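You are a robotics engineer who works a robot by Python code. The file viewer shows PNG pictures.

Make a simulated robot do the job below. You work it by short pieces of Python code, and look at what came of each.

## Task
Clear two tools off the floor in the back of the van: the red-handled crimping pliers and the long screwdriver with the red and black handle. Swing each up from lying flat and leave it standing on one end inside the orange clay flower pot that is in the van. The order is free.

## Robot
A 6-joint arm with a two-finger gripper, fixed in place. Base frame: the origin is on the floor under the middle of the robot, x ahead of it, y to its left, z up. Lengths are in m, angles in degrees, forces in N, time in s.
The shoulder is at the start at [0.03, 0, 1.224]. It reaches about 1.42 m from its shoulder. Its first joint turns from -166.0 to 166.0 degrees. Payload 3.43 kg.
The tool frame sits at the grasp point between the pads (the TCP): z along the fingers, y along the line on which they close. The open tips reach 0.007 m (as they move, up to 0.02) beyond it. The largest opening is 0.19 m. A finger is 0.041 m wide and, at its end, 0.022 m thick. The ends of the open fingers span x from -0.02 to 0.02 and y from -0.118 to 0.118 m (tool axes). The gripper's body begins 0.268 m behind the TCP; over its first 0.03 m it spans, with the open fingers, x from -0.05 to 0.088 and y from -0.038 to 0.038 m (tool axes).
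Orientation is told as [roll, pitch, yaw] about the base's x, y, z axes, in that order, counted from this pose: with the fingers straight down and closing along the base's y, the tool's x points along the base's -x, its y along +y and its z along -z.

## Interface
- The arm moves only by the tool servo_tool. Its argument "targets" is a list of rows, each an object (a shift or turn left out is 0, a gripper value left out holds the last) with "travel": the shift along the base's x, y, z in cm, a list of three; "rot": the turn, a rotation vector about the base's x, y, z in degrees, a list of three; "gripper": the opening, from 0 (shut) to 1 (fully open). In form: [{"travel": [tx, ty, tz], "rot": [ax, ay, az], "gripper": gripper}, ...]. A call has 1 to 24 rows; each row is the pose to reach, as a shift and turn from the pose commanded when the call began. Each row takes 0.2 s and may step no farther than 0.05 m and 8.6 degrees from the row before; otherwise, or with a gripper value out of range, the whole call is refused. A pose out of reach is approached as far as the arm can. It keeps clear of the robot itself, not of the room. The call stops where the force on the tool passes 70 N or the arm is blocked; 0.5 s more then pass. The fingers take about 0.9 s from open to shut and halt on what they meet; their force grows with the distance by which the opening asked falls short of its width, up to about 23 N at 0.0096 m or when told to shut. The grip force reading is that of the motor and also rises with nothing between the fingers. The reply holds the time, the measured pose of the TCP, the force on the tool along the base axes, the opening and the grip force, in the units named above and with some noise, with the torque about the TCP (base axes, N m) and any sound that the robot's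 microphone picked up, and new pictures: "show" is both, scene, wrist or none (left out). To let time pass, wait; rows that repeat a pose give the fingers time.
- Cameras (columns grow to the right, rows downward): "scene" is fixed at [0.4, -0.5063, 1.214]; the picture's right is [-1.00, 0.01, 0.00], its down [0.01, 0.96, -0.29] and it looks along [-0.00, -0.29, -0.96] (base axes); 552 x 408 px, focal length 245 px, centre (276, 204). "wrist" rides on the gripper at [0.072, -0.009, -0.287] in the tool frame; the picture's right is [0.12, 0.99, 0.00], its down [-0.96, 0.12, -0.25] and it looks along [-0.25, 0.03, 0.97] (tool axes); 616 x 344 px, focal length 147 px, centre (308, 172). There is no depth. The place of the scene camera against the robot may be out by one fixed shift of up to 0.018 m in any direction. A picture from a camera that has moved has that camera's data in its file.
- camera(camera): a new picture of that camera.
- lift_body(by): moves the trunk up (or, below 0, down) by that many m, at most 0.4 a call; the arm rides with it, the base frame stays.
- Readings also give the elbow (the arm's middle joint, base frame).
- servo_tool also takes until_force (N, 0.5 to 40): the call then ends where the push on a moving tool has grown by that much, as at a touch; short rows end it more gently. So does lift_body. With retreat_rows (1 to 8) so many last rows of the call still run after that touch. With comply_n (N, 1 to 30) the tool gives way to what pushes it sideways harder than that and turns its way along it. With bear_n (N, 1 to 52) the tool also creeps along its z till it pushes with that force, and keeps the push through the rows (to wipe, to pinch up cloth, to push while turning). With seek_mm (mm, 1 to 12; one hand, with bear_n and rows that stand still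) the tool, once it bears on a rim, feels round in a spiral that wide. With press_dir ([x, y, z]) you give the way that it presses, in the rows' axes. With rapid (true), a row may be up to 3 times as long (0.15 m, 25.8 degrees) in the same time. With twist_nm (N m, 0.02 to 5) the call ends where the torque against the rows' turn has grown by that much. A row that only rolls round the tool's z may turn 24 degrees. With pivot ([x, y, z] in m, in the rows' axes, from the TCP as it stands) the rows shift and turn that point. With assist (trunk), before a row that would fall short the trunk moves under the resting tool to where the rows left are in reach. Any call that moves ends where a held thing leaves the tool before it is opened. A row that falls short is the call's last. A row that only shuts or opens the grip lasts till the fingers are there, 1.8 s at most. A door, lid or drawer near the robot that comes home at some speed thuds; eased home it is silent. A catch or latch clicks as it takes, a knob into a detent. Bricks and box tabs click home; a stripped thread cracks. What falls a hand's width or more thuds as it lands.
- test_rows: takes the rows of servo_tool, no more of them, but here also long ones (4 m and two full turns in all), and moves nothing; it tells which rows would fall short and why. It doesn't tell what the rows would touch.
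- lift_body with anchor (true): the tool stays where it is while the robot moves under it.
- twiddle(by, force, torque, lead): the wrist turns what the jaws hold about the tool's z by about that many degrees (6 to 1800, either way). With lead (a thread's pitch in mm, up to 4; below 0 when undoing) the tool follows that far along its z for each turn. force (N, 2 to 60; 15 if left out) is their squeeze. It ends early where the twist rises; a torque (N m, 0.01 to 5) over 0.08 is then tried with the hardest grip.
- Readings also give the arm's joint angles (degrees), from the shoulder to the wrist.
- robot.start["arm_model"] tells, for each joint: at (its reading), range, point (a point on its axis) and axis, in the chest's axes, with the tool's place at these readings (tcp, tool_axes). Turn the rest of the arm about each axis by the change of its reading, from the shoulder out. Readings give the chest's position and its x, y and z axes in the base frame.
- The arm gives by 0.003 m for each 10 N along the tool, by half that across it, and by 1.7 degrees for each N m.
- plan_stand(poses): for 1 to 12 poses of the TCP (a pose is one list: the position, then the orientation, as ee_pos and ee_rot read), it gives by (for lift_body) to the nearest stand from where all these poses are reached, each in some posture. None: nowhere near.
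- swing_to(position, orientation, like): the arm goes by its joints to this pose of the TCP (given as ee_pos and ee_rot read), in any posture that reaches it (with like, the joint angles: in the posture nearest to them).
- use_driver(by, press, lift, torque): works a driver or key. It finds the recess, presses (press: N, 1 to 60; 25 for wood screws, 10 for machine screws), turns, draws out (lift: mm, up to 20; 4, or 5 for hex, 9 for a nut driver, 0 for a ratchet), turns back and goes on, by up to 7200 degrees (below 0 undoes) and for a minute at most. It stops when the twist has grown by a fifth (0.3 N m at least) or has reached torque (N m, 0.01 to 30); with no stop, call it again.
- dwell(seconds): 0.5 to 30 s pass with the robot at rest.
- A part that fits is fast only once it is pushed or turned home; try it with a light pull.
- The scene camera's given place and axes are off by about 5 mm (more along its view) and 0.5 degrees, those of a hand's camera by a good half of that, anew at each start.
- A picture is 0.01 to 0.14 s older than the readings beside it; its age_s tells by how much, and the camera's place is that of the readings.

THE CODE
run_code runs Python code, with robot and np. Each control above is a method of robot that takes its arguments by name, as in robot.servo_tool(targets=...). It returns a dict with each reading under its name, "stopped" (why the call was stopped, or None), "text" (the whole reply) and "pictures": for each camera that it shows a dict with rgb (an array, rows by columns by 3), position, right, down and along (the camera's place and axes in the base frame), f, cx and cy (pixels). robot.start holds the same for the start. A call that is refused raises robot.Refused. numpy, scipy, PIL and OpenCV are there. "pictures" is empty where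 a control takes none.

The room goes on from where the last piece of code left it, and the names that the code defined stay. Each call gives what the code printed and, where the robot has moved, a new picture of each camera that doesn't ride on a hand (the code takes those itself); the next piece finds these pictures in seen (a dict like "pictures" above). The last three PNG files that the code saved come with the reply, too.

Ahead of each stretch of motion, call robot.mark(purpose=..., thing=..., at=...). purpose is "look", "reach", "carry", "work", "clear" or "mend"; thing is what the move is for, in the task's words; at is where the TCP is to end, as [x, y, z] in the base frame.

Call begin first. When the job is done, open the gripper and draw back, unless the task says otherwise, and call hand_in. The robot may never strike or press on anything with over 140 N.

Request:
begin()

```text
The code runs in /workdir/runs/start0.
time_s: 0.0
ee_pos: [0.0189, -0.6773, 0.7672]
ee_rot: [0.0, 0.0, -0.1]
contact_force: [0.2, 0.0, 0.3]
moment: [-0.04, 0.03, 0.03]
gripper_width: 0.19
finger_force: 0.0
joint angles: [90.9, 49.6, 0.0, 106.7, 0.0, 23.7, -90.9]
elbow: [0.0224, -0.4641, 1.558]
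trunk travel left (down, up): [-0.201, 0.239]
chest position: [-0.0005, 0.0002, 1.2215]
chest axes: [[1.0, -0.0001, -0.0001], [0.0001, 1.0, 0.0001], [0.0001, -0.0001, 1.0]]
at 0 s; pictures: scene
```

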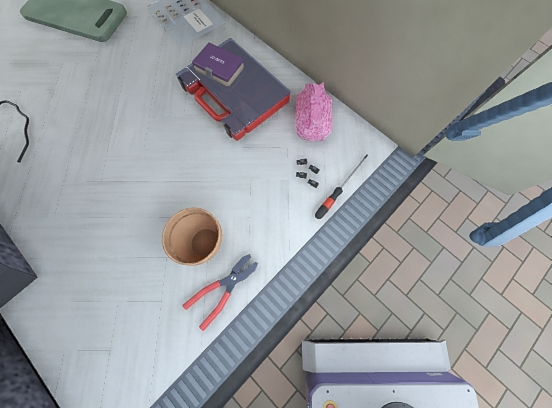

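```python
from PIL import Image
import json
print({k:v for k,v in robot.start.items() if k!='pictures'})
s=robot.camera(camera='scene'); w=robot.camera(camera='wrist')
S=s['pictures']['scene']; W=w['pictures']['wrist']
for p in (S,W): print({k:v for k,v in p.items() if k!='rgb'})
def save(p,name,k=3,box=None):
    im=Image.fromarray(np.asarray(p['rgb']).astype(np.uint8))
    if box: im=im.crop(box)
    im=im.resize((im.width*k,im.height*k),Image.BICUBIC); im.save(name)
save(S,'s.png',3); save(W,'w.png',3)
```

```text
{'stopped': None, 'text': 'time_s: 0.0\nee_pos: [0.0189, -0.6773, 0.7672]\nee_rot: [0.0, 0.0, -0.1]\ncontact_force: [0.2, 0.0, 0.3]\nmoment: [-0.04, 0.03, 0.03]\ngripper_width: 0.19\nfinger_force: 0.0\njoint angles: [90.9, 49.6, 0.0, 106.7, 0.0, 23.7, -90.9]\nelbow: [0.0224, -0.4641, 1.558]\ntrunk travel left (down, up): [-0.201, 0.239]\nchest position: [-0.0005, 0.0002, 1.2215]\nchest axes: [[1.0, -0.0001, -0.0001], [0.0001, 1.0, 0.0001], [0.0001, -0.0001, 1.0]]', 'time_s': 0.0, 'ee_pos': [0.0189, -0.6773, 0.7672], 'ee_rot': [0.0, 0.0, -0.1], 'contact_force': [0.2, 0.0, 0.3], 'moment': [-0.04, 0.03, 0.03], 'gripper_width': 0.19, 'finger_force': 0.0, 'joint angles': [90.9, 49.6, 0.0, 106.7, 0.0, 23.7, -90.9], 'elbow': [0.0224, -0.4641, 1.558], 'trunk travel left (down, up)': [-0.201, 0.239], 'chest position': [-0.0005, 0.0002, 1.2215], 'chest axes': [[1.0, -0.0001, -0.0001], [0.0001, 1.0, 0.0001], [0.0001, -0.0001, 1.0]], 'arm_model': {'at': [90.94, 49.63, 0.0, 106.67, -0.01, 23.69, -90.94], 'range': [[-164.0, 164.0], [-84.0, 118.0], [0.0, 0.0], [2.0, 147.0], [-164.0, 164.0], [-115.0, 115.0], [-172.0, 172.0]], 'point': [[0.0299, 0.0001, -0.1765], [0.0299, 0.0002, 0.0015], [0.0278, -0.1301, 0.1123], [0.0223, -0.4632, 0.3365], [0.0207, -0.5597, 0.2286], [0.0188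, -0.6772, -0.0392], [0.0188, -0.6772, -0.1092]], 'axis': [[0.0001, -0.0001, -1.0], [0.9999, -0.0164, 0.0001], [0.0, 0.0, 0.0], [0.9999, -0.0164, 0.0001], [-0.0065, -0.4019, -0.9157], [0.9999, -0.0163, 0.0], [0.0, -0.0002, -1.0]], 'slides': [False, False, False, False, False, False, False], 'tcp': [0.0188, -0.6773, -0.4542], 'tool_axes': [[-1.0, -0.0001, 0.0], [-0.0001, 1.0, -0.0002], [0.0, -0.0002, -1.0]]}}
{'position': array([ 0.4   , -0.5063,  1.214 ]), 'right': array([-1.    ,  0.0061,  0.    ]), 'down': array([ 0.0058,  0.9568, -0.2906]), 'along': array([-0.0018, -0.2906, -0.9568]), 'f': 245.2, 'cx': 276.0, 'cy': 204.0, 'age_s': 0.103}
{'position': array([-0.0537, -0.6844,  1.0538]), 'right': array([-1.194e-01,  9.929e-01, -1.000e-04]), 'down': array([0.9621, 0.1157, 0.2467]), 'along': array([ 0.2449,  0.0294, -0.9691]), 'f': 146.9, 'cx': 308.0, 'cy': 172.0, 'age_s': 0.018}
at 0 s; pictures: s.png, w.png
```

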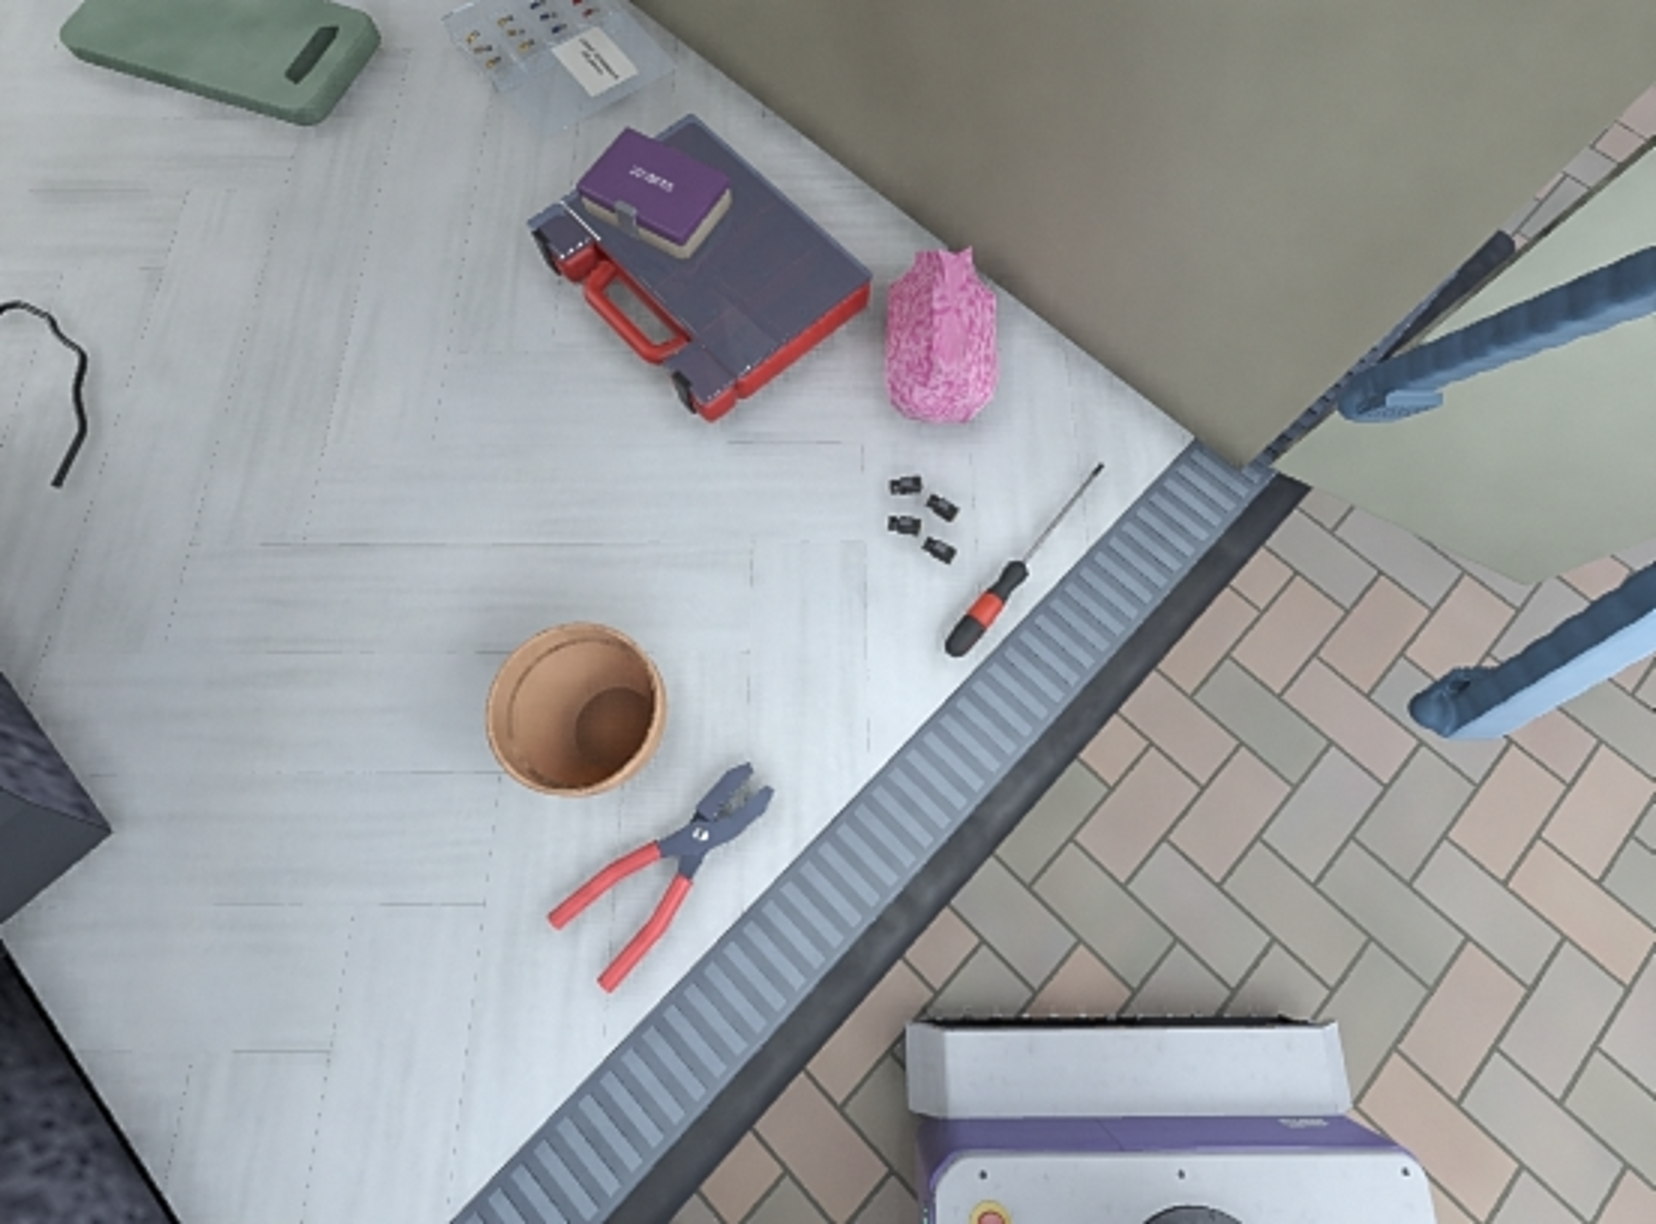

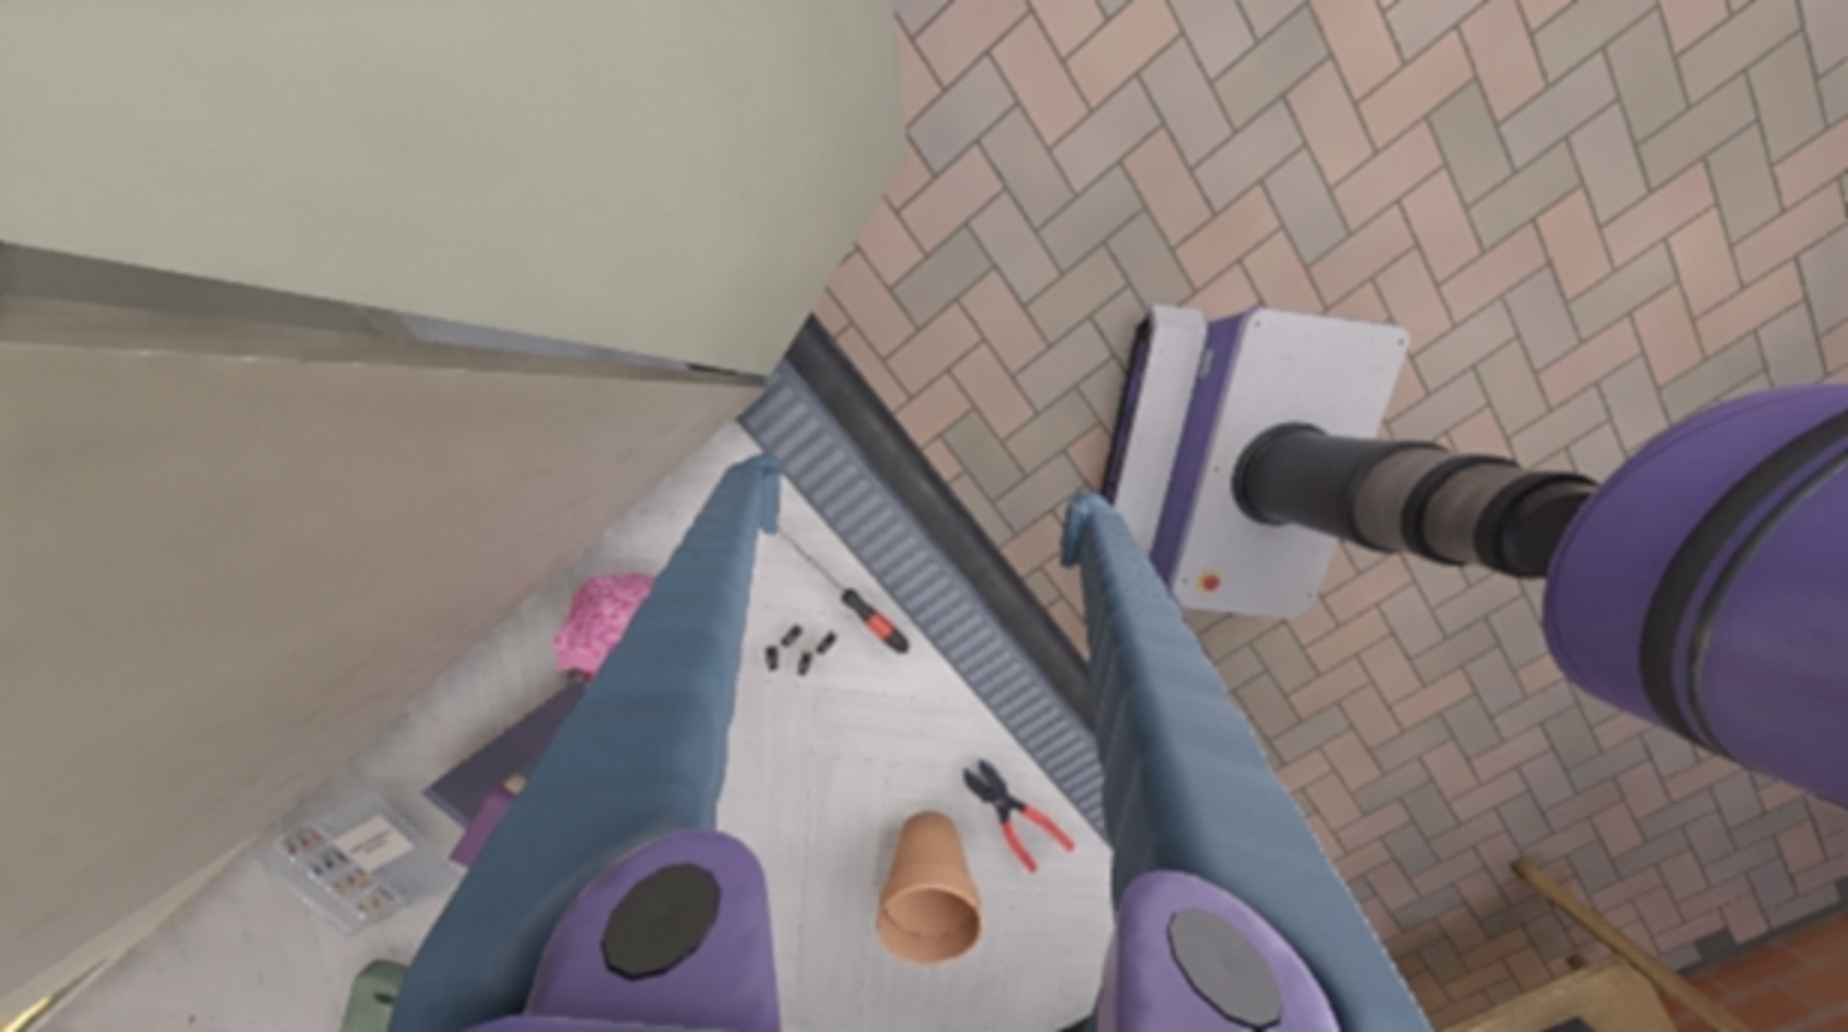

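```python
def avg(cam,n=6):
    ps=[robot.camera(camera=cam)['pictures'][cam] for _ in range(n)]
    p=dict(ps[-1]); p['rgb']=np.mean([np.asarray(q['rgb'],float) for q in ps],0); return p
S=avg('scene'); W=avg('wrist')
S0,W0=S,W
save(S,'s1.png',8,(150,190,280,340)); save(S,'s2.png',10,(280,130,400,235)); save(W,'w1.png',8,(240,160,380,330))
```

```text
at 0 s; pictures: s1.png, s2.png, w1.png
```

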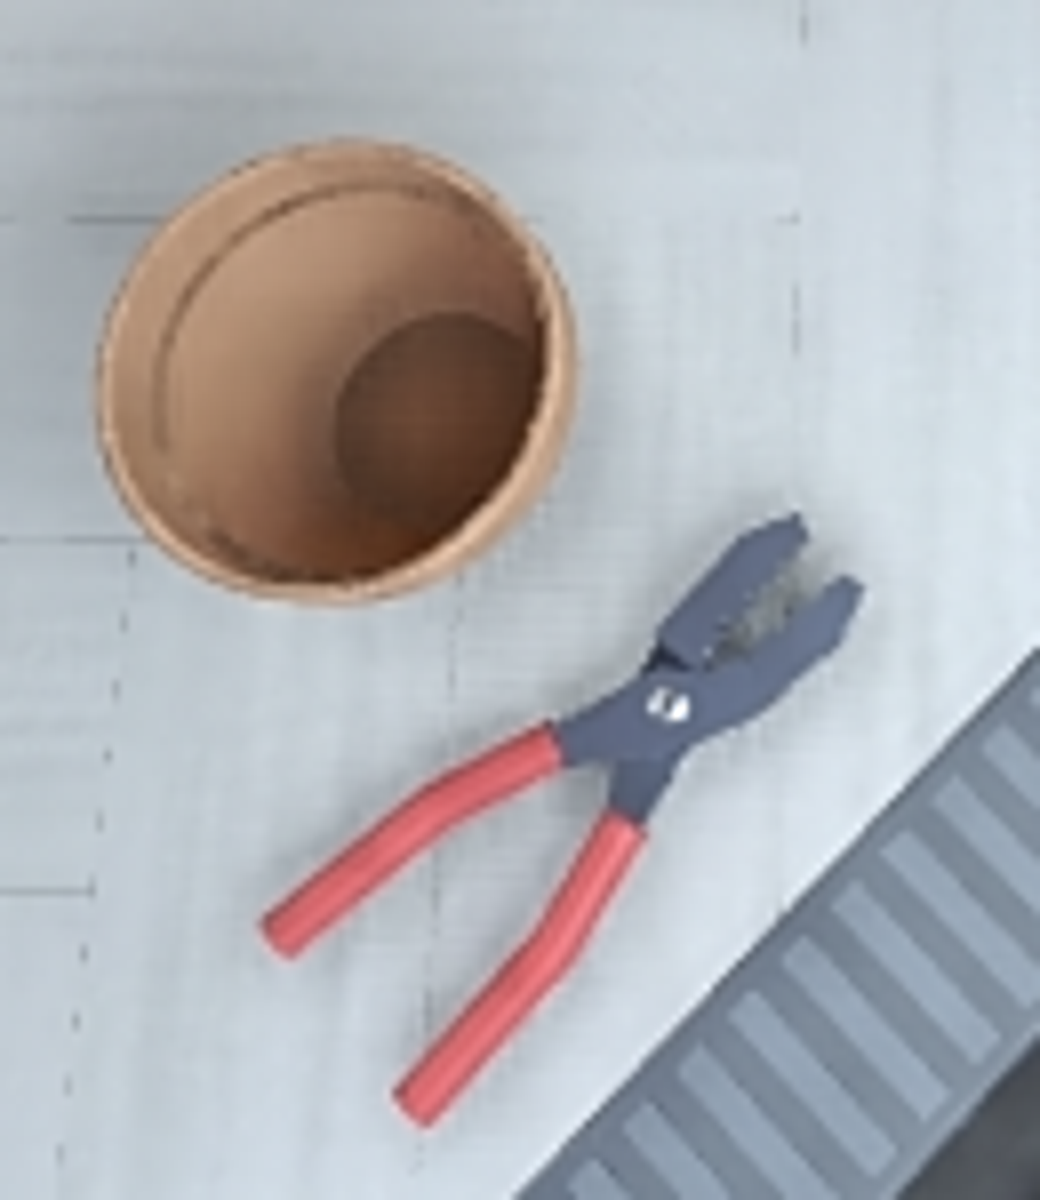

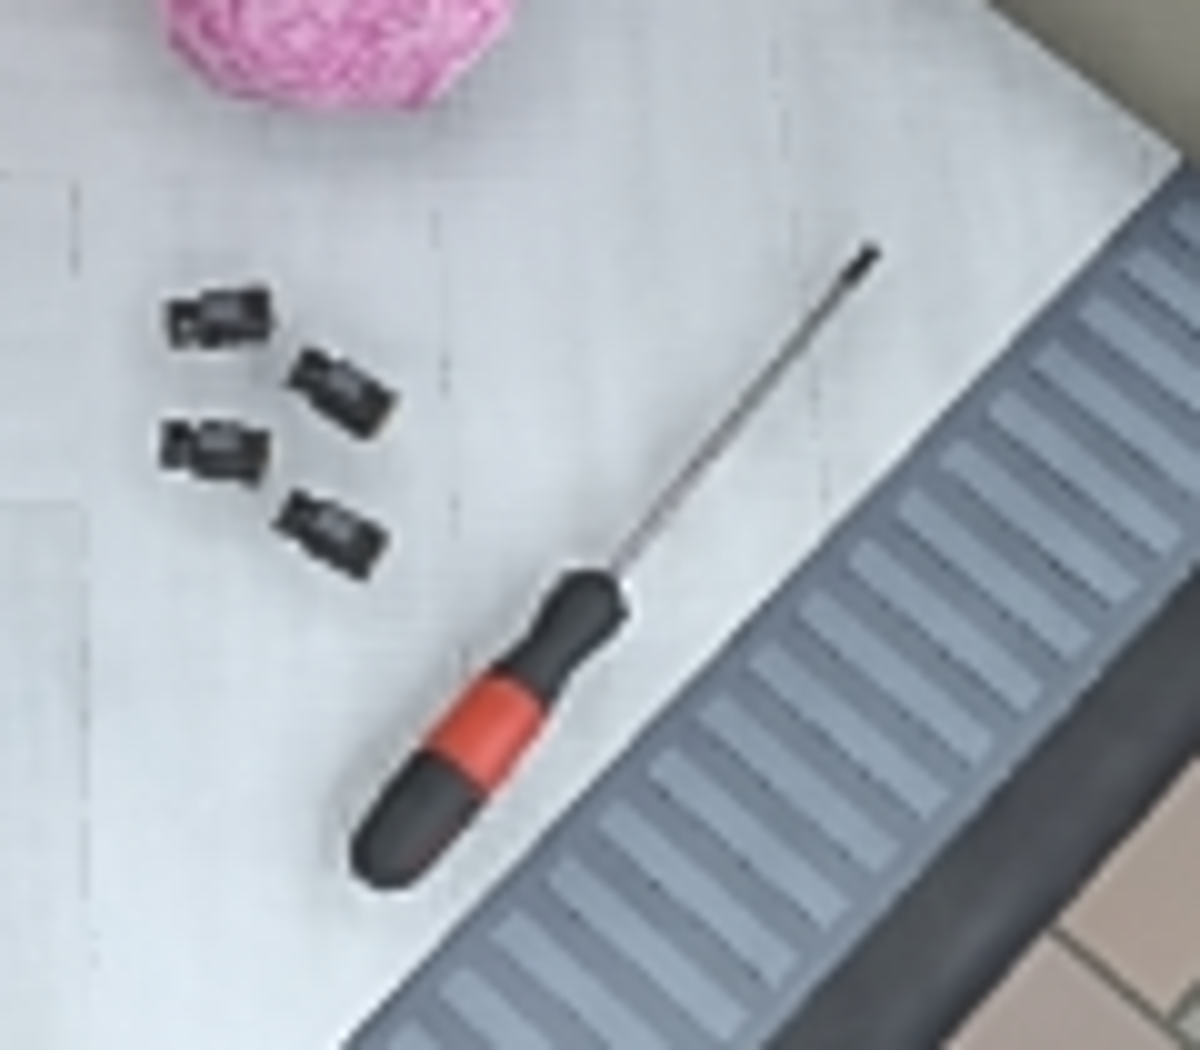

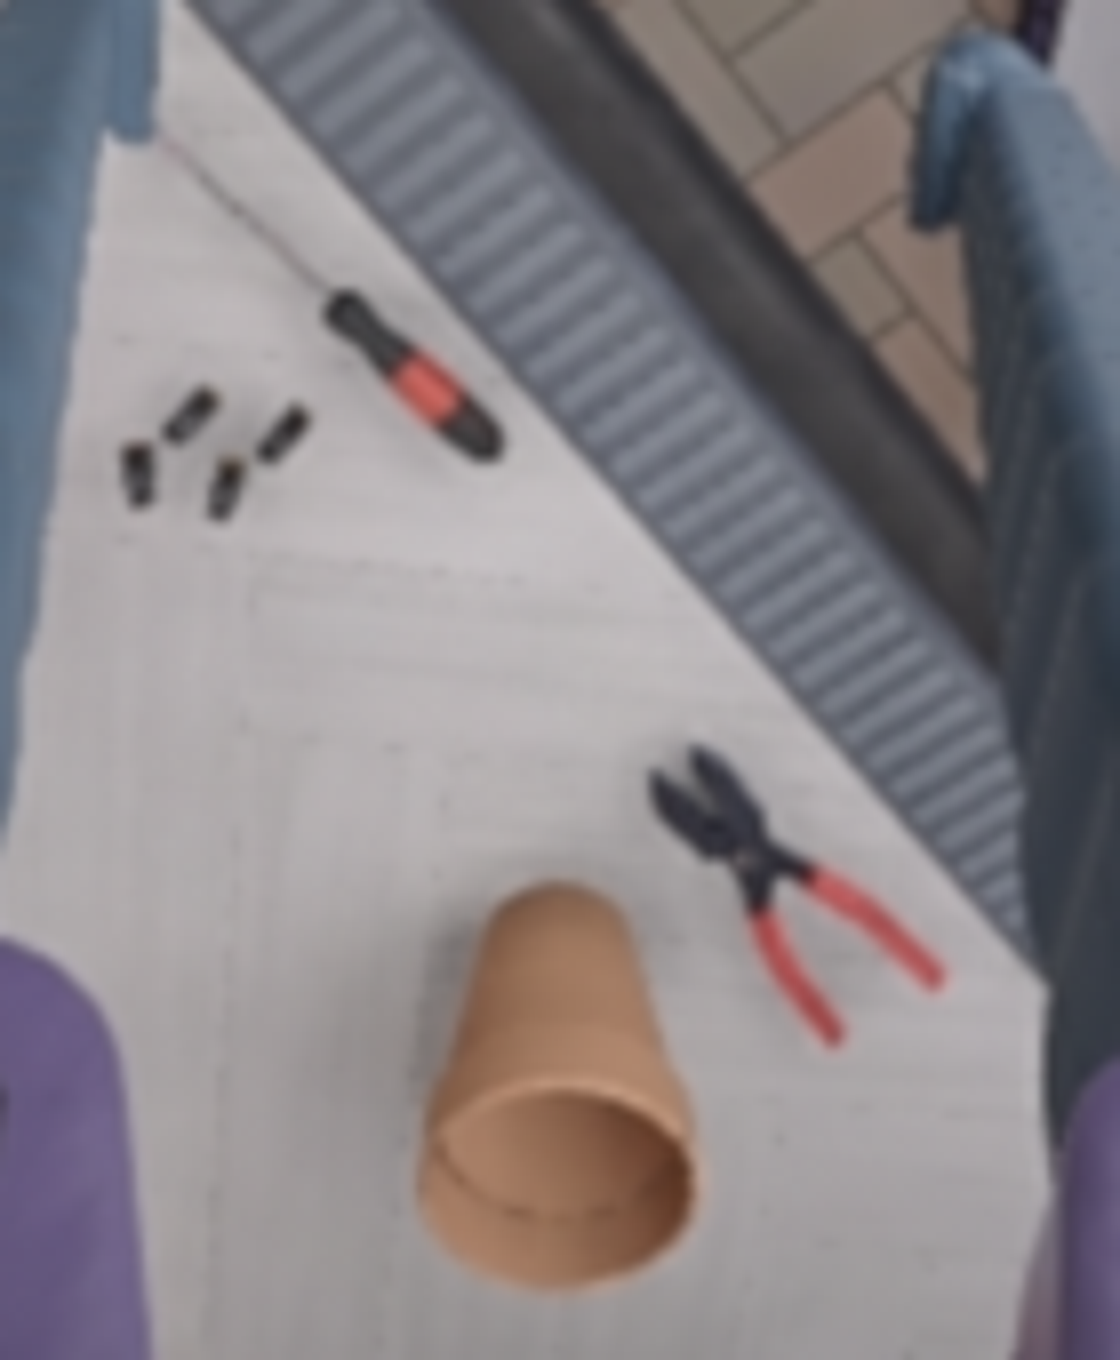

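```python
def ray(p,u,v):
    d=np.array(p['along'])+(u-p['cx'])/p['f']*np.array(p['right'])+(v-p['cy'])/p['f']*np.array(p['down'])
    return np.array(p['position']),d/np.linalg.norm(d)
def tri(*rs):
    A=np.zeros((3,3));b=np.zeros(3)
    for o,d in rs:
        M=np.eye(3)-np.outer(d,d);A+=M;b+=M@o
    x=np.linalg.solve(A,b)
    return x,[float(np.linalg.norm(np.cross(x-o,d))) for o,d in rs]
def onz(p,u,v,z):
    o,d=ray(p,u,v); return o+d*(z-o[2])/d[2]
def proj(p,X):
    X=np.atleast_2d(X)-np.array(p['position']); z=X@np.array(p['along'])
    return np.c_[p['cx']+p['f']*(X@np.array(p['right']))/z,p['cy']+p['f']*(X@np.array(p['down']))/z]
s1=lambda x,y:(150+x/8,190+y/8); s2=lambda x,y:(280+x/10,130+y/10); w1=lambda x,y:(240+x/8,160+y/8)
pts={'pl_hL':(s1(278,942),w1(836,1043)),'pl_hR':(s1(410,1113),w1(938,985)),'pivot':(s1(668,705),w1(745,860)),
'jawL':(s1(800,520),w1(655,772)),'jawR':(s1(855,583),w1(698,748)),
'redL':(s1(556,742),w1(760,912)),'redR':(s1(628,820),w1(812,878)),
'sd_red':(s2(487,733),w1(425,390)),'sd_butt':(s2(370,878),w1(497,455)),'sd_front':(s2(610,578),w1(333,300)),
'c1':(s2(220,318),w1(138,475)),'c2':(s2(342,393),w1(190,415)),'c3':(s2(215,450),w1(226,488)),'c4':(s2(332,533),w1(283,434)),
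'potrim':(s1(338,371),w1(558,1183)),'corner':((1195/3,437/3),(738/3,420/3))}
for k,(a,b) in pts.items():
    x,e=tri(ray(S,*a),ray(W,*b)); print(k,x.round(4),np.round(e,4))
```

```text
pl_hL [ 0.6395 -0.4302  0.516 ] [0.004 0.004]
pl_hR [ 0.5923 -0.3779  0.513 ] [0.0046 0.0046]
pivot [ 0.5147 -0.5046  0.5144] [0.0036 0.0036]
jawL [ 0.4711 -0.5645  0.5054] [0.0065 0.0065]
jawR [ 0.4512 -0.5428  0.5061] [0.0062 0.0062]
redL [ 0.5517 -0.4913  0.5137] [0.0052 0.0052]
redR [ 0.5261 -0.4656  0.5119] [0.0057 0.0057]
sd_red [ 0.2413 -0.7137  0.5196] [0.0048 0.0048]
sd_butt [ 0.2773 -0.6727  0.5122] [0.0037 0.0037]
sd_front [ 0.2    -0.7637  0.5158] [0.0047 0.0047]
c1 [ 0.3146 -0.8575  0.5068] [0.0031 0.0031]
c2 [ 0.277  -0.832   0.5056] [0.0029 0.0029]
c3 [ 0.3176 -0.8119  0.506 ] [0.0036 0.0036]
c4 [ 0.2823 -0.7841  0.5059] [0.0035 0.0035]
potrim [ 0.5995 -0.6016  0.628 ] [0.0027 0.0027]
corner [-0.0055 -0.916   0.4973] [0.0056 0.0056]
at 0 s; pictures: none, as the robot has not moved
```

```python
save(S,'s1.png',8,(432,70,552,260)); save(W,'w1.png',8,(225,135,395,225))
from scipy.optimize import least_squares
rimS=[s1(*p) for p in [(97,400),(110,330),(150,250),(220,180),(290,147),(350,139),(420,150),(490,190),(545,255),(575,330),(578,390),(555,470),(500,540),(430,585),(340,605),(260,597),(180,560),(120,490)]]
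rimW=[w1(*p) for p in [(418,1180),(435,1235),(490,1278),(560,1291),(630,1275),(682,1230),(699,1180),(680,1130),(620,1087),(555,1075),(490,1088),(440,1125)]]
def res(q,views):
    r=[]
    for p,pp in views:
        for uv in pp:
            X=onz(p,*uv,q[2]); r.append(np.hypot(X[0]-q[0],X[1]-q[1])-q[3])
    return r
o=least_squares(res,[.6,-.6,.63,.07],args=([(S,rimS),(W,rimW)],)); print(o.x,np.abs(o.fun).max())
for z in (0.62,0.63,0.64):
  for v in ((S,rimS),(W,rimW)):
    o=least_squares(lambda q:res([q[0],q[1],z,q[2]],[v]),[.6,-.6,.07]); print(z,o.x.round(4),np.abs(o.fun).max())
bot=[s1(*p) for p in [(335,425),(350,370),(395,327),(450,312),(505,325),(345,475),(375,510)]]
o=least_squares(lambda q:res([q[0],q[1],.51,q[2]],[(S,bot)]),[.6,-.6,.04]); print(o.x)
for k,uv,z in [('tip',s2(875,245),.505),('butt',s2(365,880),.515),('front',s2(612,575),.515),('redA',s2(455,778),.515),('redB',s2(520,690),.515),('wL',s2(420,750),.515),('wR',s2(488,803),.515),('neckL',s2(528,635),.515),('neckR',s2(572,670),.515),('colL',s2(558,578),.515),('colR',s2(622,625),.515)]:
    print(k,onz(S,*uv,z).round(4))
```

```text
[ 0.59921357 -0.60294474  0.6290897   0.07050352] 0.005971819195169967
0.62 [ 0.603  -0.6067  0.072 ] 0.0024772259261945373
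0.62 [ 0.612  -0.5976  0.0712] 0.001626998922256595
0.63 [ 0.5996 -0.605   0.0708] 0.0024355218330436024
0.63 [ 0.5967 -0.5996  0.0696] 0.0015894931908852494
0.64 [ 0.5961 -0.6033  0.0696] 0.0023938177383328735
0.64 [ 0.5813 -0.6016  0.0679] 0.001551987397873919
[ 0.60156898 -0.60675049  0.03884456]
tip [ 0.1031 -0.8864  0.505 ]
butt [ 0.2803 -0.675   0.515 ]
front [ 0.2001 -0.7698  0.515 ]
redA [ 0.252  -0.7059  0.515 ]
redB [ 0.2307 -0.7332  0.515 ]
wL [ 0.2618 -0.7147  0.515 ]
wR [ 0.2427 -0.6982  0.515 ]
neckL [ 0.227  -0.7507  0.515 ]
neckR [ 0.2146 -0.7395  0.515 ]
colL [ 0.2166 -0.769   0.515 ]
colR [ 0.1984 -0.7537  0.515 ]
at 0 s; pictures: s1.png, w1.png
```

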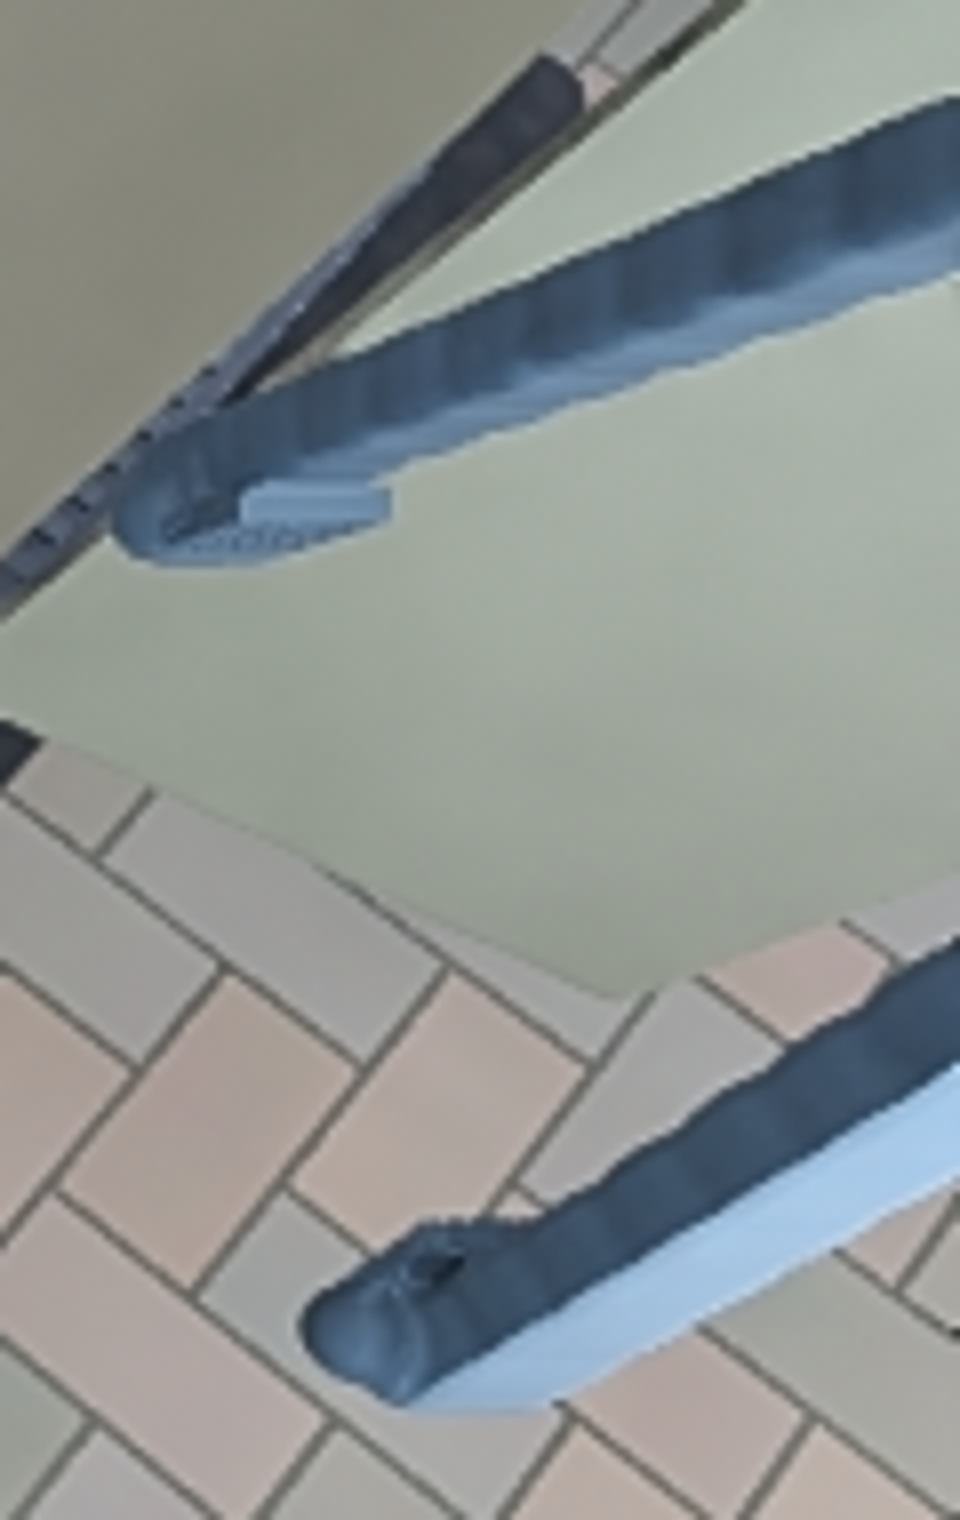

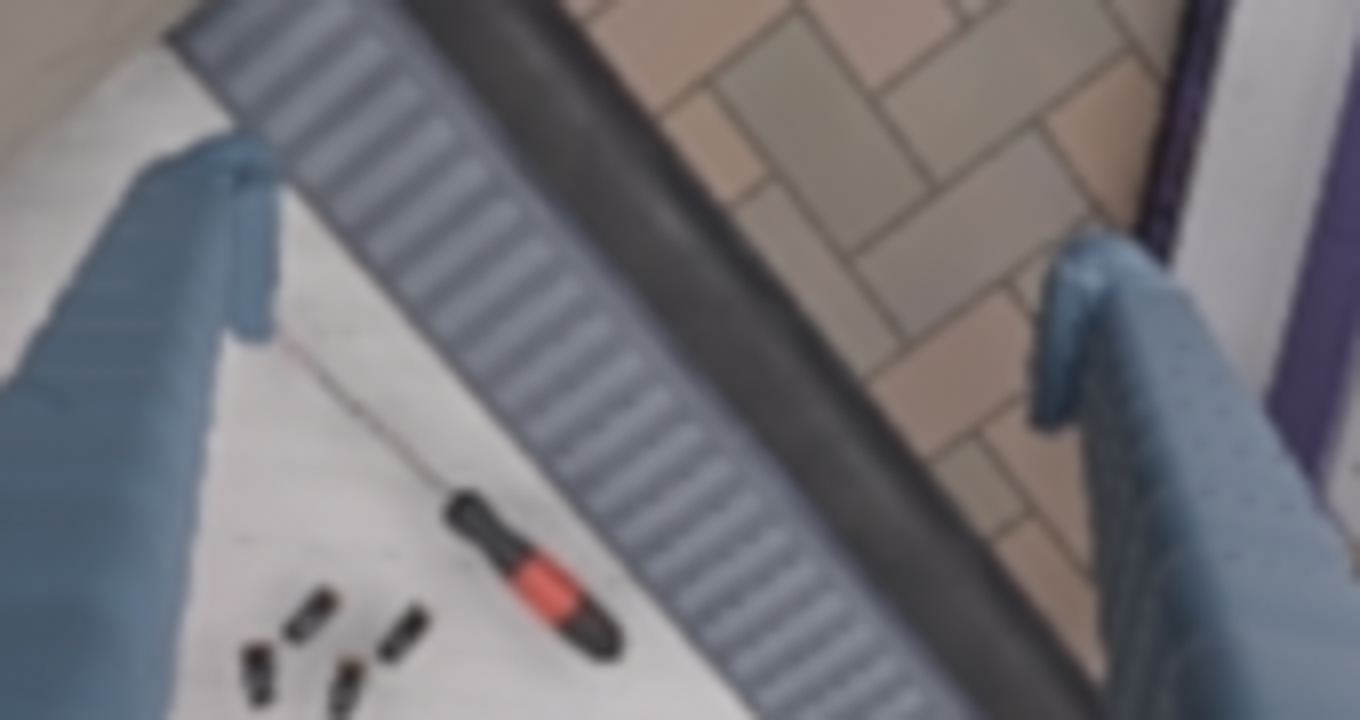

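```python
import cv2
from PIL import ImageDraw
def rect(p,org,ex,ey,xr,yr,res,grid=None,gain=1):
    xs=np.arange(xr[0],xr[1],res); ys=np.arange(yr[1],yr[0],-res)
    X,Y=np.meshgrid(xs,ys); P=np.array(org)+X[...,None]*np.array(ex)+Y[...,None]*np.array(ey)
    uv=proj(p,P.reshape(-1,3)).reshape(*X.shape,2).astype(np.float32)-0.5
    im=cv2.remap(np.asarray(p['rgb'],np.float32),uv[...,0],uv[...,1],cv2.INTER_CUBIC)
    im=Image.fromarray(np.clip(im*gain,0,255).astype(np.uint8))
    if grid:
        d=ImageDraw.Draw(im,'RGBA')
        for x in np.arange(np.ceil(xr[0]/grid)*grid,xr[1],grid):
            u=(x-xr[0])/res; d.line([(u,0),(u,im.height)],fill=(255,255,0,90)); d.text((u+2,2),f'{x:.2f}',fill=(0,0,255,255))
        for y in np.arange(np.ceil(yr[0]/grid)*grid,yr[1],grid):
            v=(yr[1]-y)/res; d.line([(0,v),(im.width,v)],fill=(255,255,0,90)); d.text((2,v+2),f'{y:.2f}',fill=(0,0,255,255))
    return im
rect(S,[0,0,.5],[1,0,0],[0,1,0],(-.2,1.4),(-1.4,0),.0013,.1).save('a.png')
hm=(onz(S,*s1(278,942),.507)+onz(S,*s1(410,1113),.507))/2; jm=(onz(S,*s1(800,517),.507)+onz(S,*s1(858,580),.507))/2
ex=(hm-jm)/np.linalg.norm(hm-jm); ey=np.cross([0,0,1],ex); print(jm,hm,ex,np.linalg.norm(hm-jm))
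rect(S,jm,ex,ey,(-.02,.24),(-.07,.07),.0002,.01).save('b.png')
q=dict(S); q['rgb']=np.clip(255*(S['rgb']/255)**.55,0,255); save(q,'c.png',5,(0,200,130,408))
```

```text
[ 0.46285468 -0.56050825  0.507     ] [ 0.61993812 -0.40700991  0.507     ] [0.71522141 0.69889795 0.        ] 0.21962910694112986
at 0 s; pictures: a.png, b.png, c.png
```

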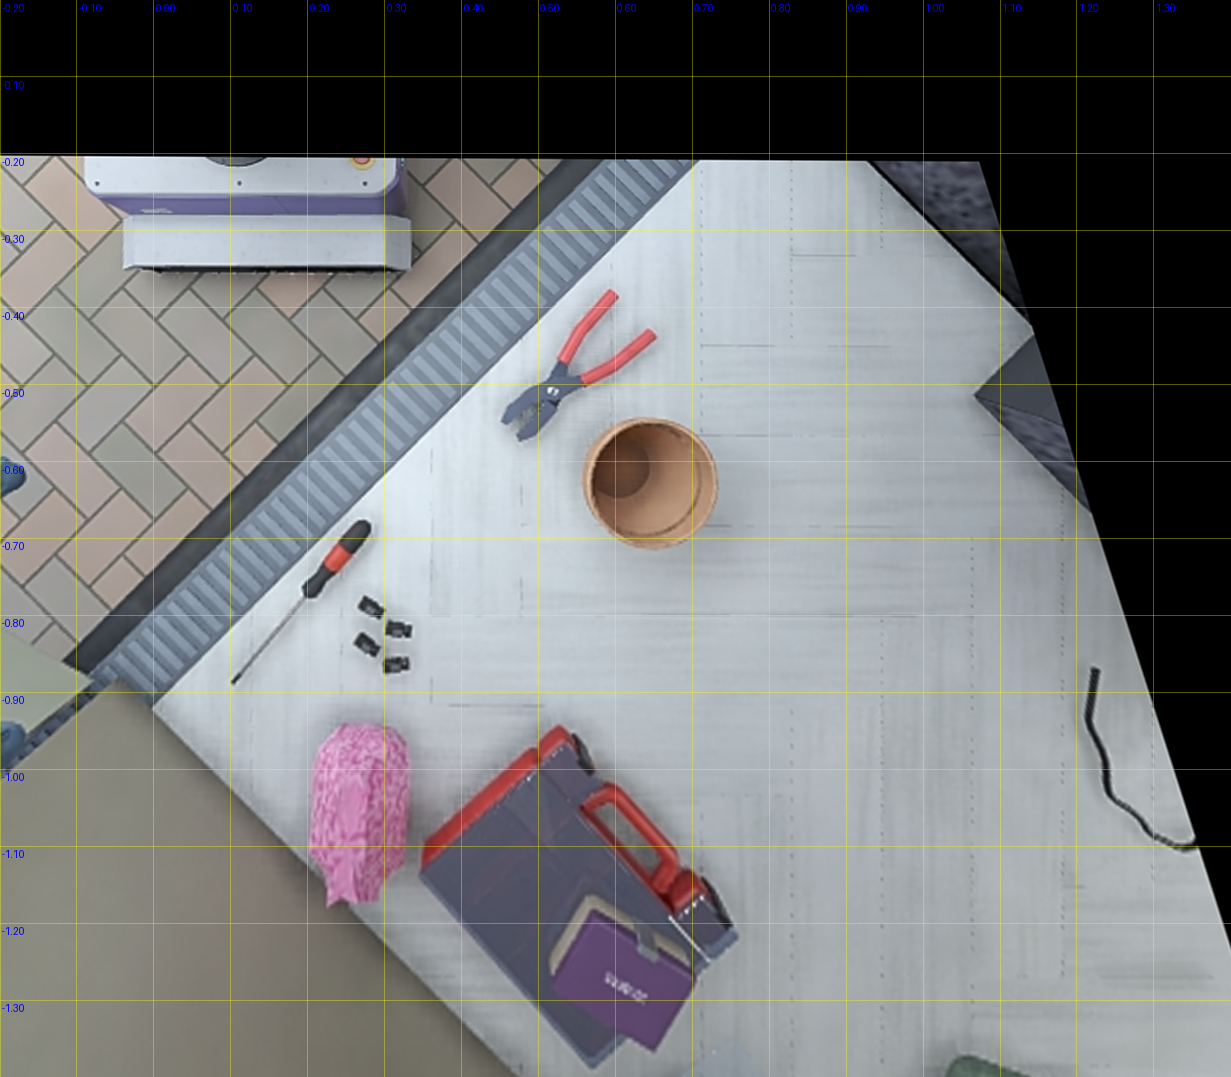

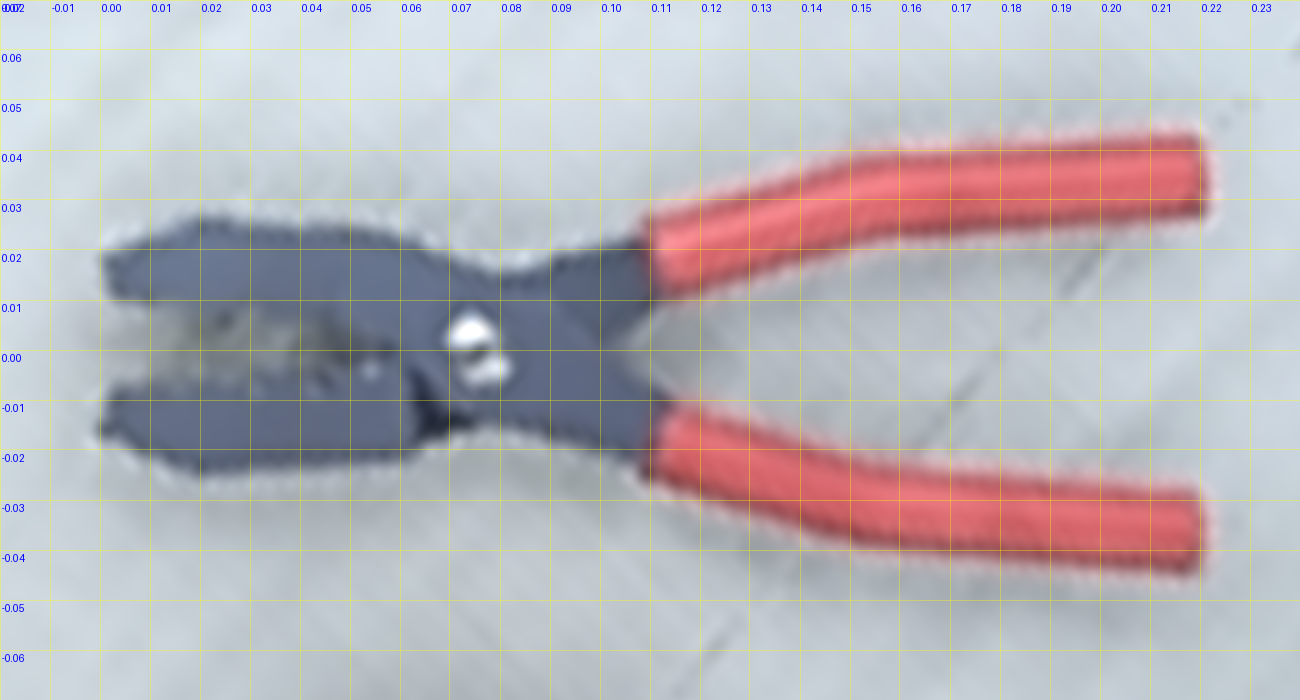

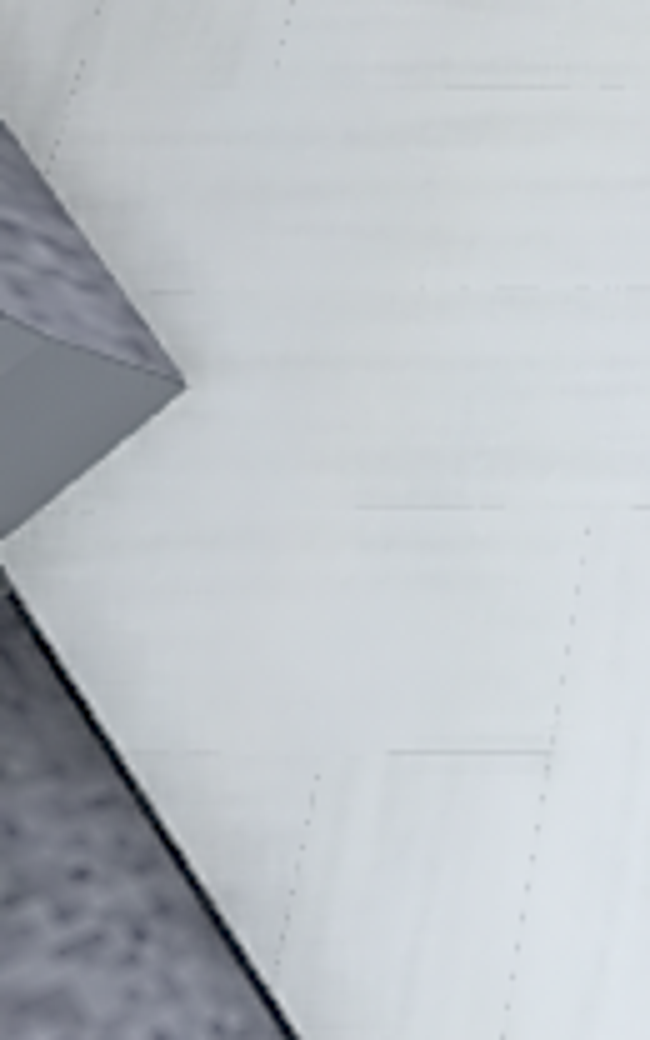

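```python
from scipy.spatial.transform import Rotation as Ro, Slerp
from scipy.interpolate import CubicSpline, PchipInterpolator
R0=np.diag([-1.,1,-1])
def Rof(rpy): return Ro.from_euler('xyz',rpy,degrees=True).as_matrix()@R0
def rpy(R): return Ro.from_matrix(R@R0.T).as_euler('xyz',degrees=True)
def Rt(yaw,tilt): return Rof([0,tilt,yaw])   # tilt>0: fingers lean toward the camera side
AM=robot.start['arm_model']; chest=np.array(robot.start['chest position'])
def fk(q):
    P=[np.array(p,float) for p in AM['point']]+[np.array(AM['tcp'],float)]; A=[np.array(a,float) for a in AM['axis']]; R=np.array(AM['tool_axes'],float).T
    for i in range(7):
        if i==2: continue
        M=Ro.from_rotvec(A[i]/np.linalg.norm(A[i])*np.radians(q[i]-AM['at'][i])).as_matrix()
        for j in range(i+1,8): P[j]=P[i]+M@(P[j]-P[i])
        for j in range(i+1,7): A[j]=M@A[j]
        R=M@R
    return np.array(P)+chest,R
def ik(p,R,q0):
    idx=[0,1,3,4,5,6]
    def f(x):
        q=np.zeros(7);q[idx]=x;P,Rr=fk(q); return np.r_[P[-1]-p,.3*Ro.from_matrix(Rr@R.T).as_rotvec()]
    o=least_squares(f,np.array(q0,float)[idx]); q=np.zeros(7);q[idx]=o.x; return q,np.abs(o.fun).max()
last=robot.start
def cur(): return np.array(last['ee_pos']),Rof(last['ee_rot'])
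def mkrows(poses,p0=None,Rc=None):
    if p0 is None: p0,Rc=cur()
    rows=[];pp,Rp=p0,Rc;ms=ma=0
    for p,R,g in poses:
        r={'travel':((np.array(p)-p0)*100).round(3).tolist(),'rot':np.degrees(Ro.from_matrix(R@Rc.T).as_rotvec()).round(3).tolist()}
        if g is not None: r['gripper']=float(np.clip(g/.19,0,1))
        ms=max(ms,np.linalg.norm(np.array(p)-pp)); ma=max(ma,np.degrees(Ro.from_matrix(R@Rp.T).magnitude())); pp,Rp=np.array(p),R
        rows.append(r)
    print('rows',len(rows),'max step',round(ms,4),round(ma,2)); return rows
def ease(n,a=.25):
    t=np.arange(1,n+1)/n; v=1/(1-a)
    return np.where(t<a,v*t*t/(2*a),np.where(t>1-a,1-v*(1-t)**2/(2*a),v*(t-a/2)))
def bez(P,s):
    P=[np.array(p,float) for p in P]
    while len(P)>1: P=[(1-s)*a+s*b for a,b in zip(P,P[1:])]
    return P[0]
def sl(Ra,Rb,s): return Ro.from_rotvec(Ro.from_matrix(Rb@Ra.T).as_rotvec()*s).as_matrix()@Ra
def check(poses,q=None,every=3):
    q=last['joint angles'] if q is None else q
    for i,(p,R,g) in enumerate(poses):
        q,e=ik(np.array(p),R,q); P,_=fk(q)
        if i%every==0 or i==len(poses)-1: print(i,np.round(p,3),q.round(0),round(e,4),'elb',P[3].round(2),'wr',P[5].round(2),'walls',round((P[5][0]+P[5][1]+.92)*.707,2),round((.72-P[5][0]-P[5][1])*.707,2))
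    return q
def go(poses,**k):
    global last
    last=robot.servo_tool(targets=mkrows(poses),**k); print(last['stopped']); print(last['text']); return last
Gp=np.array([.519,-.500,.522]); Rp=Rt(44.3,42); print(Rp[:,2],Rp[:,0])
p0,Rc=cur(); pre=Gp-.11*Rp[:,2]
path1=[(bez([p0,[.3,-.5,.78],pre+[-.03,.01,.10],pre],s),sl(Rc,Rp,s),.19+(.075-.19)*min(1,s*1.6)) for s in ease(22)]
rows=mkrows(path1); print(robot.test_rows(targets=rows)['text']); q=check(path1)
q=check([(Gp,Rp,0)],q)
for phi in (-105,):
    pl=[(np.array([.56,-.54,.75]),Rt(44.3+(phi-44.3)*s,42+(-38-42)*s),0) for s in np.linspace(0,1,10)]+[([.6,-.61,.595],Rt(phi,-38),0)]
    q=check(pl,q,1)
q=check([([.4,-.65,.7],Rt(-120,-10),0),([.21,-.755,.522],Rt(-130,20),0),([.4,-.65,.7],Rt(-120,-10),0),([.6,-.61,.62],Rt(-105,-55),0)],q,1)
```

```text
[-0.47889191 -0.46733104 -0.74314483] [-0.53186335 -0.51902371  0.66913061]
rows 22 max step 0.053 3.66
every row is in reach
0 [ 0.024 -0.674  0.767] [ 90.  49.   0. 107.  -1.  23. -90.] 0.0 elb [ 0.03 -0.46  1.56] wr [ 0.03 -0.67  1.18] walls 0.19 0.97
3 [ 0.092 -0.633  0.769] [ 82.  47.   0. 114. -12.  18. -74.] 0.0 elb [ 0.09 -0.44  1.58] wr [ 0.12 -0.62  1.18] walls 0.29 0.87
6 [ 0.225 -0.563  0.76 ] [ 63.  47.   0. 120. -41.  17. -34.] 0.0 elb [ 0.23 -0.4   1.58] wr [ 0.3  -0.53  1.17] walls 0.49 0.67
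9 [ 0.352 -0.507  0.738] [ 45.  52.   0. 115. -47.  25. -18.] 0.0 elb [ 0.37 -0.34  1.54] wr [ 0.47 -0.44  1.13] walls 0.67 0.49
12 [ 0.456 -0.47   0.704] [ 32.  60.   0. 104. -44.  36. -18.] 0.0 elb [ 0.46 -0.27  1.47] wr [ 0.61 -0.36  1.08] walls 0.82 0.34
15 [ 0.531 -0.451  0.66 ] [ 24.  69.   0.  90. -43.  47. -22.] 0.0 elb [ 0.53 -0.22  1.39] wr [ 0.71 -0.3   1.  ] walls 0.94 0.22
18 [ 0.566 -0.448  0.618] [ 20.  76.   0.  80. -45.  54. -25.] 0.0 elb [ 0.56 -0.19  1.31] wr [ 0.76 -0.27  0.94] walls 1.0 0.16
21 [ 0.572 -0.449  0.604] [ 19.  79.   0.  77. -46.  56. -26.] 0.0 elb [ 0.57 -0.18  1.29] wr [ 0.77 -0.25  0.91] walls 1.02 0.14
0 [ 0.519 -0.5    0.522] [ 24.  86.   0.  76. -53.  51. -23.] 0.0 elb [ 0.55 -0.23  1.22] wr [ 0.72 -0.31  0.83] walls 0.94 0.22
0 [ 0.56 -0.54  0.75] [ 25.  67.   0.  81. -47.  59. -35.] 0.0 elb [ 0.52 -0.23  1.4 ] wr [ 0.76 -0.35  1.06] walls 0.94 0.22
1 [ 0.56 -0.54  0.75] [ 31.  67.   0.  73. -32.  62. -38.] 0.0 elb [ 0.5  -0.28  1.4 ] wr [ 0.76 -0.43  1.1 ] walls 0.88 0.28
2 [ 0.56 -0.54  0.75] [ 36.  66.   0.  72. -20.  61. -35.] 0.0 elb [ 0.47 -0.32  1.41] wr [ 0.73 -0.51  1.13] walls 0.81 0.35
3 [ 0.56 -0.54  0.75] [ 41.  63.   0.  76. -11.  54. -28.] 0.0 elb [ 0.43 -0.34  1.44] wr [ 0.67 -0.55  1.15] walls 0.73 0.43
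4 [ 0.56 -0.54  0.75] [ 44.  59.   0.  85.  -4.  42. -19.] 0.0 elb [ 0.39 -0.35  1.48] wr [ 0.6  -0.56  1.16] walls 0.68 0.48
5 [ 0.56 -0.54  0.75] [46. 54.  0. 96.  1. 27. -8.] 0.0 elb [ 0.37 -0.35  1.52] wr [ 0.55 -0.53  1.16] walls 0.66 0.5
6 [ 0.56 -0.54  0.75] [ 44.  52.   0. 106. -11.  11.  22.] 0.0 elb [ 0.37 -0.33  1.54] wr [ 0.51 -0.47  1.16] walls 0.68 0.48
7 [ 0.56 -0.54  0.75] [  40.   52.    0.  113. -100.   11.  131.] 0.0 elb [ 0.39 -0.3   1.54] wr [ 0.52 -0.4   1.14] walls 0.73 0.43
8 [ 0.56 -0.54  0.75] [  33.   54.    0.  114. -101.   24.  154.] 0.0 elb [ 0.44 -0.26  1.52] wr [ 0.55 -0.34  1.11] walls 0.8 0.36
9 [ 0.56 -0.54  0.75] [ 26.  59.   0. 106. -82.  38. 155.] 0.0 elb [ 0.49 -0.22  1.48] wr [ 0.63 -0.29  1.08] walls 0.89 0.27
10 [ 0.6   -0.61   0.595] [ 30.  76.   0.  87. -82.  37. 152.] 0.0 elb [ 0.52 -0.28  1.32] wr [ 0.67 -0.36  0.92] walls 0.86 0.29
0 [ 0.4  -0.65  0.7 ] [ 55.  58.   0.  99. -27.  21.  89.] 0.0 elb [ 0.32 -0.42  1.49] wr [ 0.44 -0.59  1.11] walls 0.54 0.62
1 [ 0.21  -0.755  0.522] [84. 85.  0. 57. 18. 53. 33.] 0.0 elb [ 0.09 -0.57  1.23] wr [ 0.12 -0.86  0.91] walls 0.12 1.04
2 [ 0.4  -0.65  0.7 ] [ 55.  58.   0.  99. 153. -20. -90.] 0.0 elb [ 0.32 -0.42  1.49] wr [ 0.44 -0.59  1.11] walls 0.54 0.62
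3 [ 0.6  -0.61  0.62] [ 23.  81.   0.  85.  92. -54. -17.] 0.0 elb [ 0.55 -0.22  1.26] wr [ 0.69 -0.28  0.86] walls 0.94 0.22
at 0 s; pictures: scene
```

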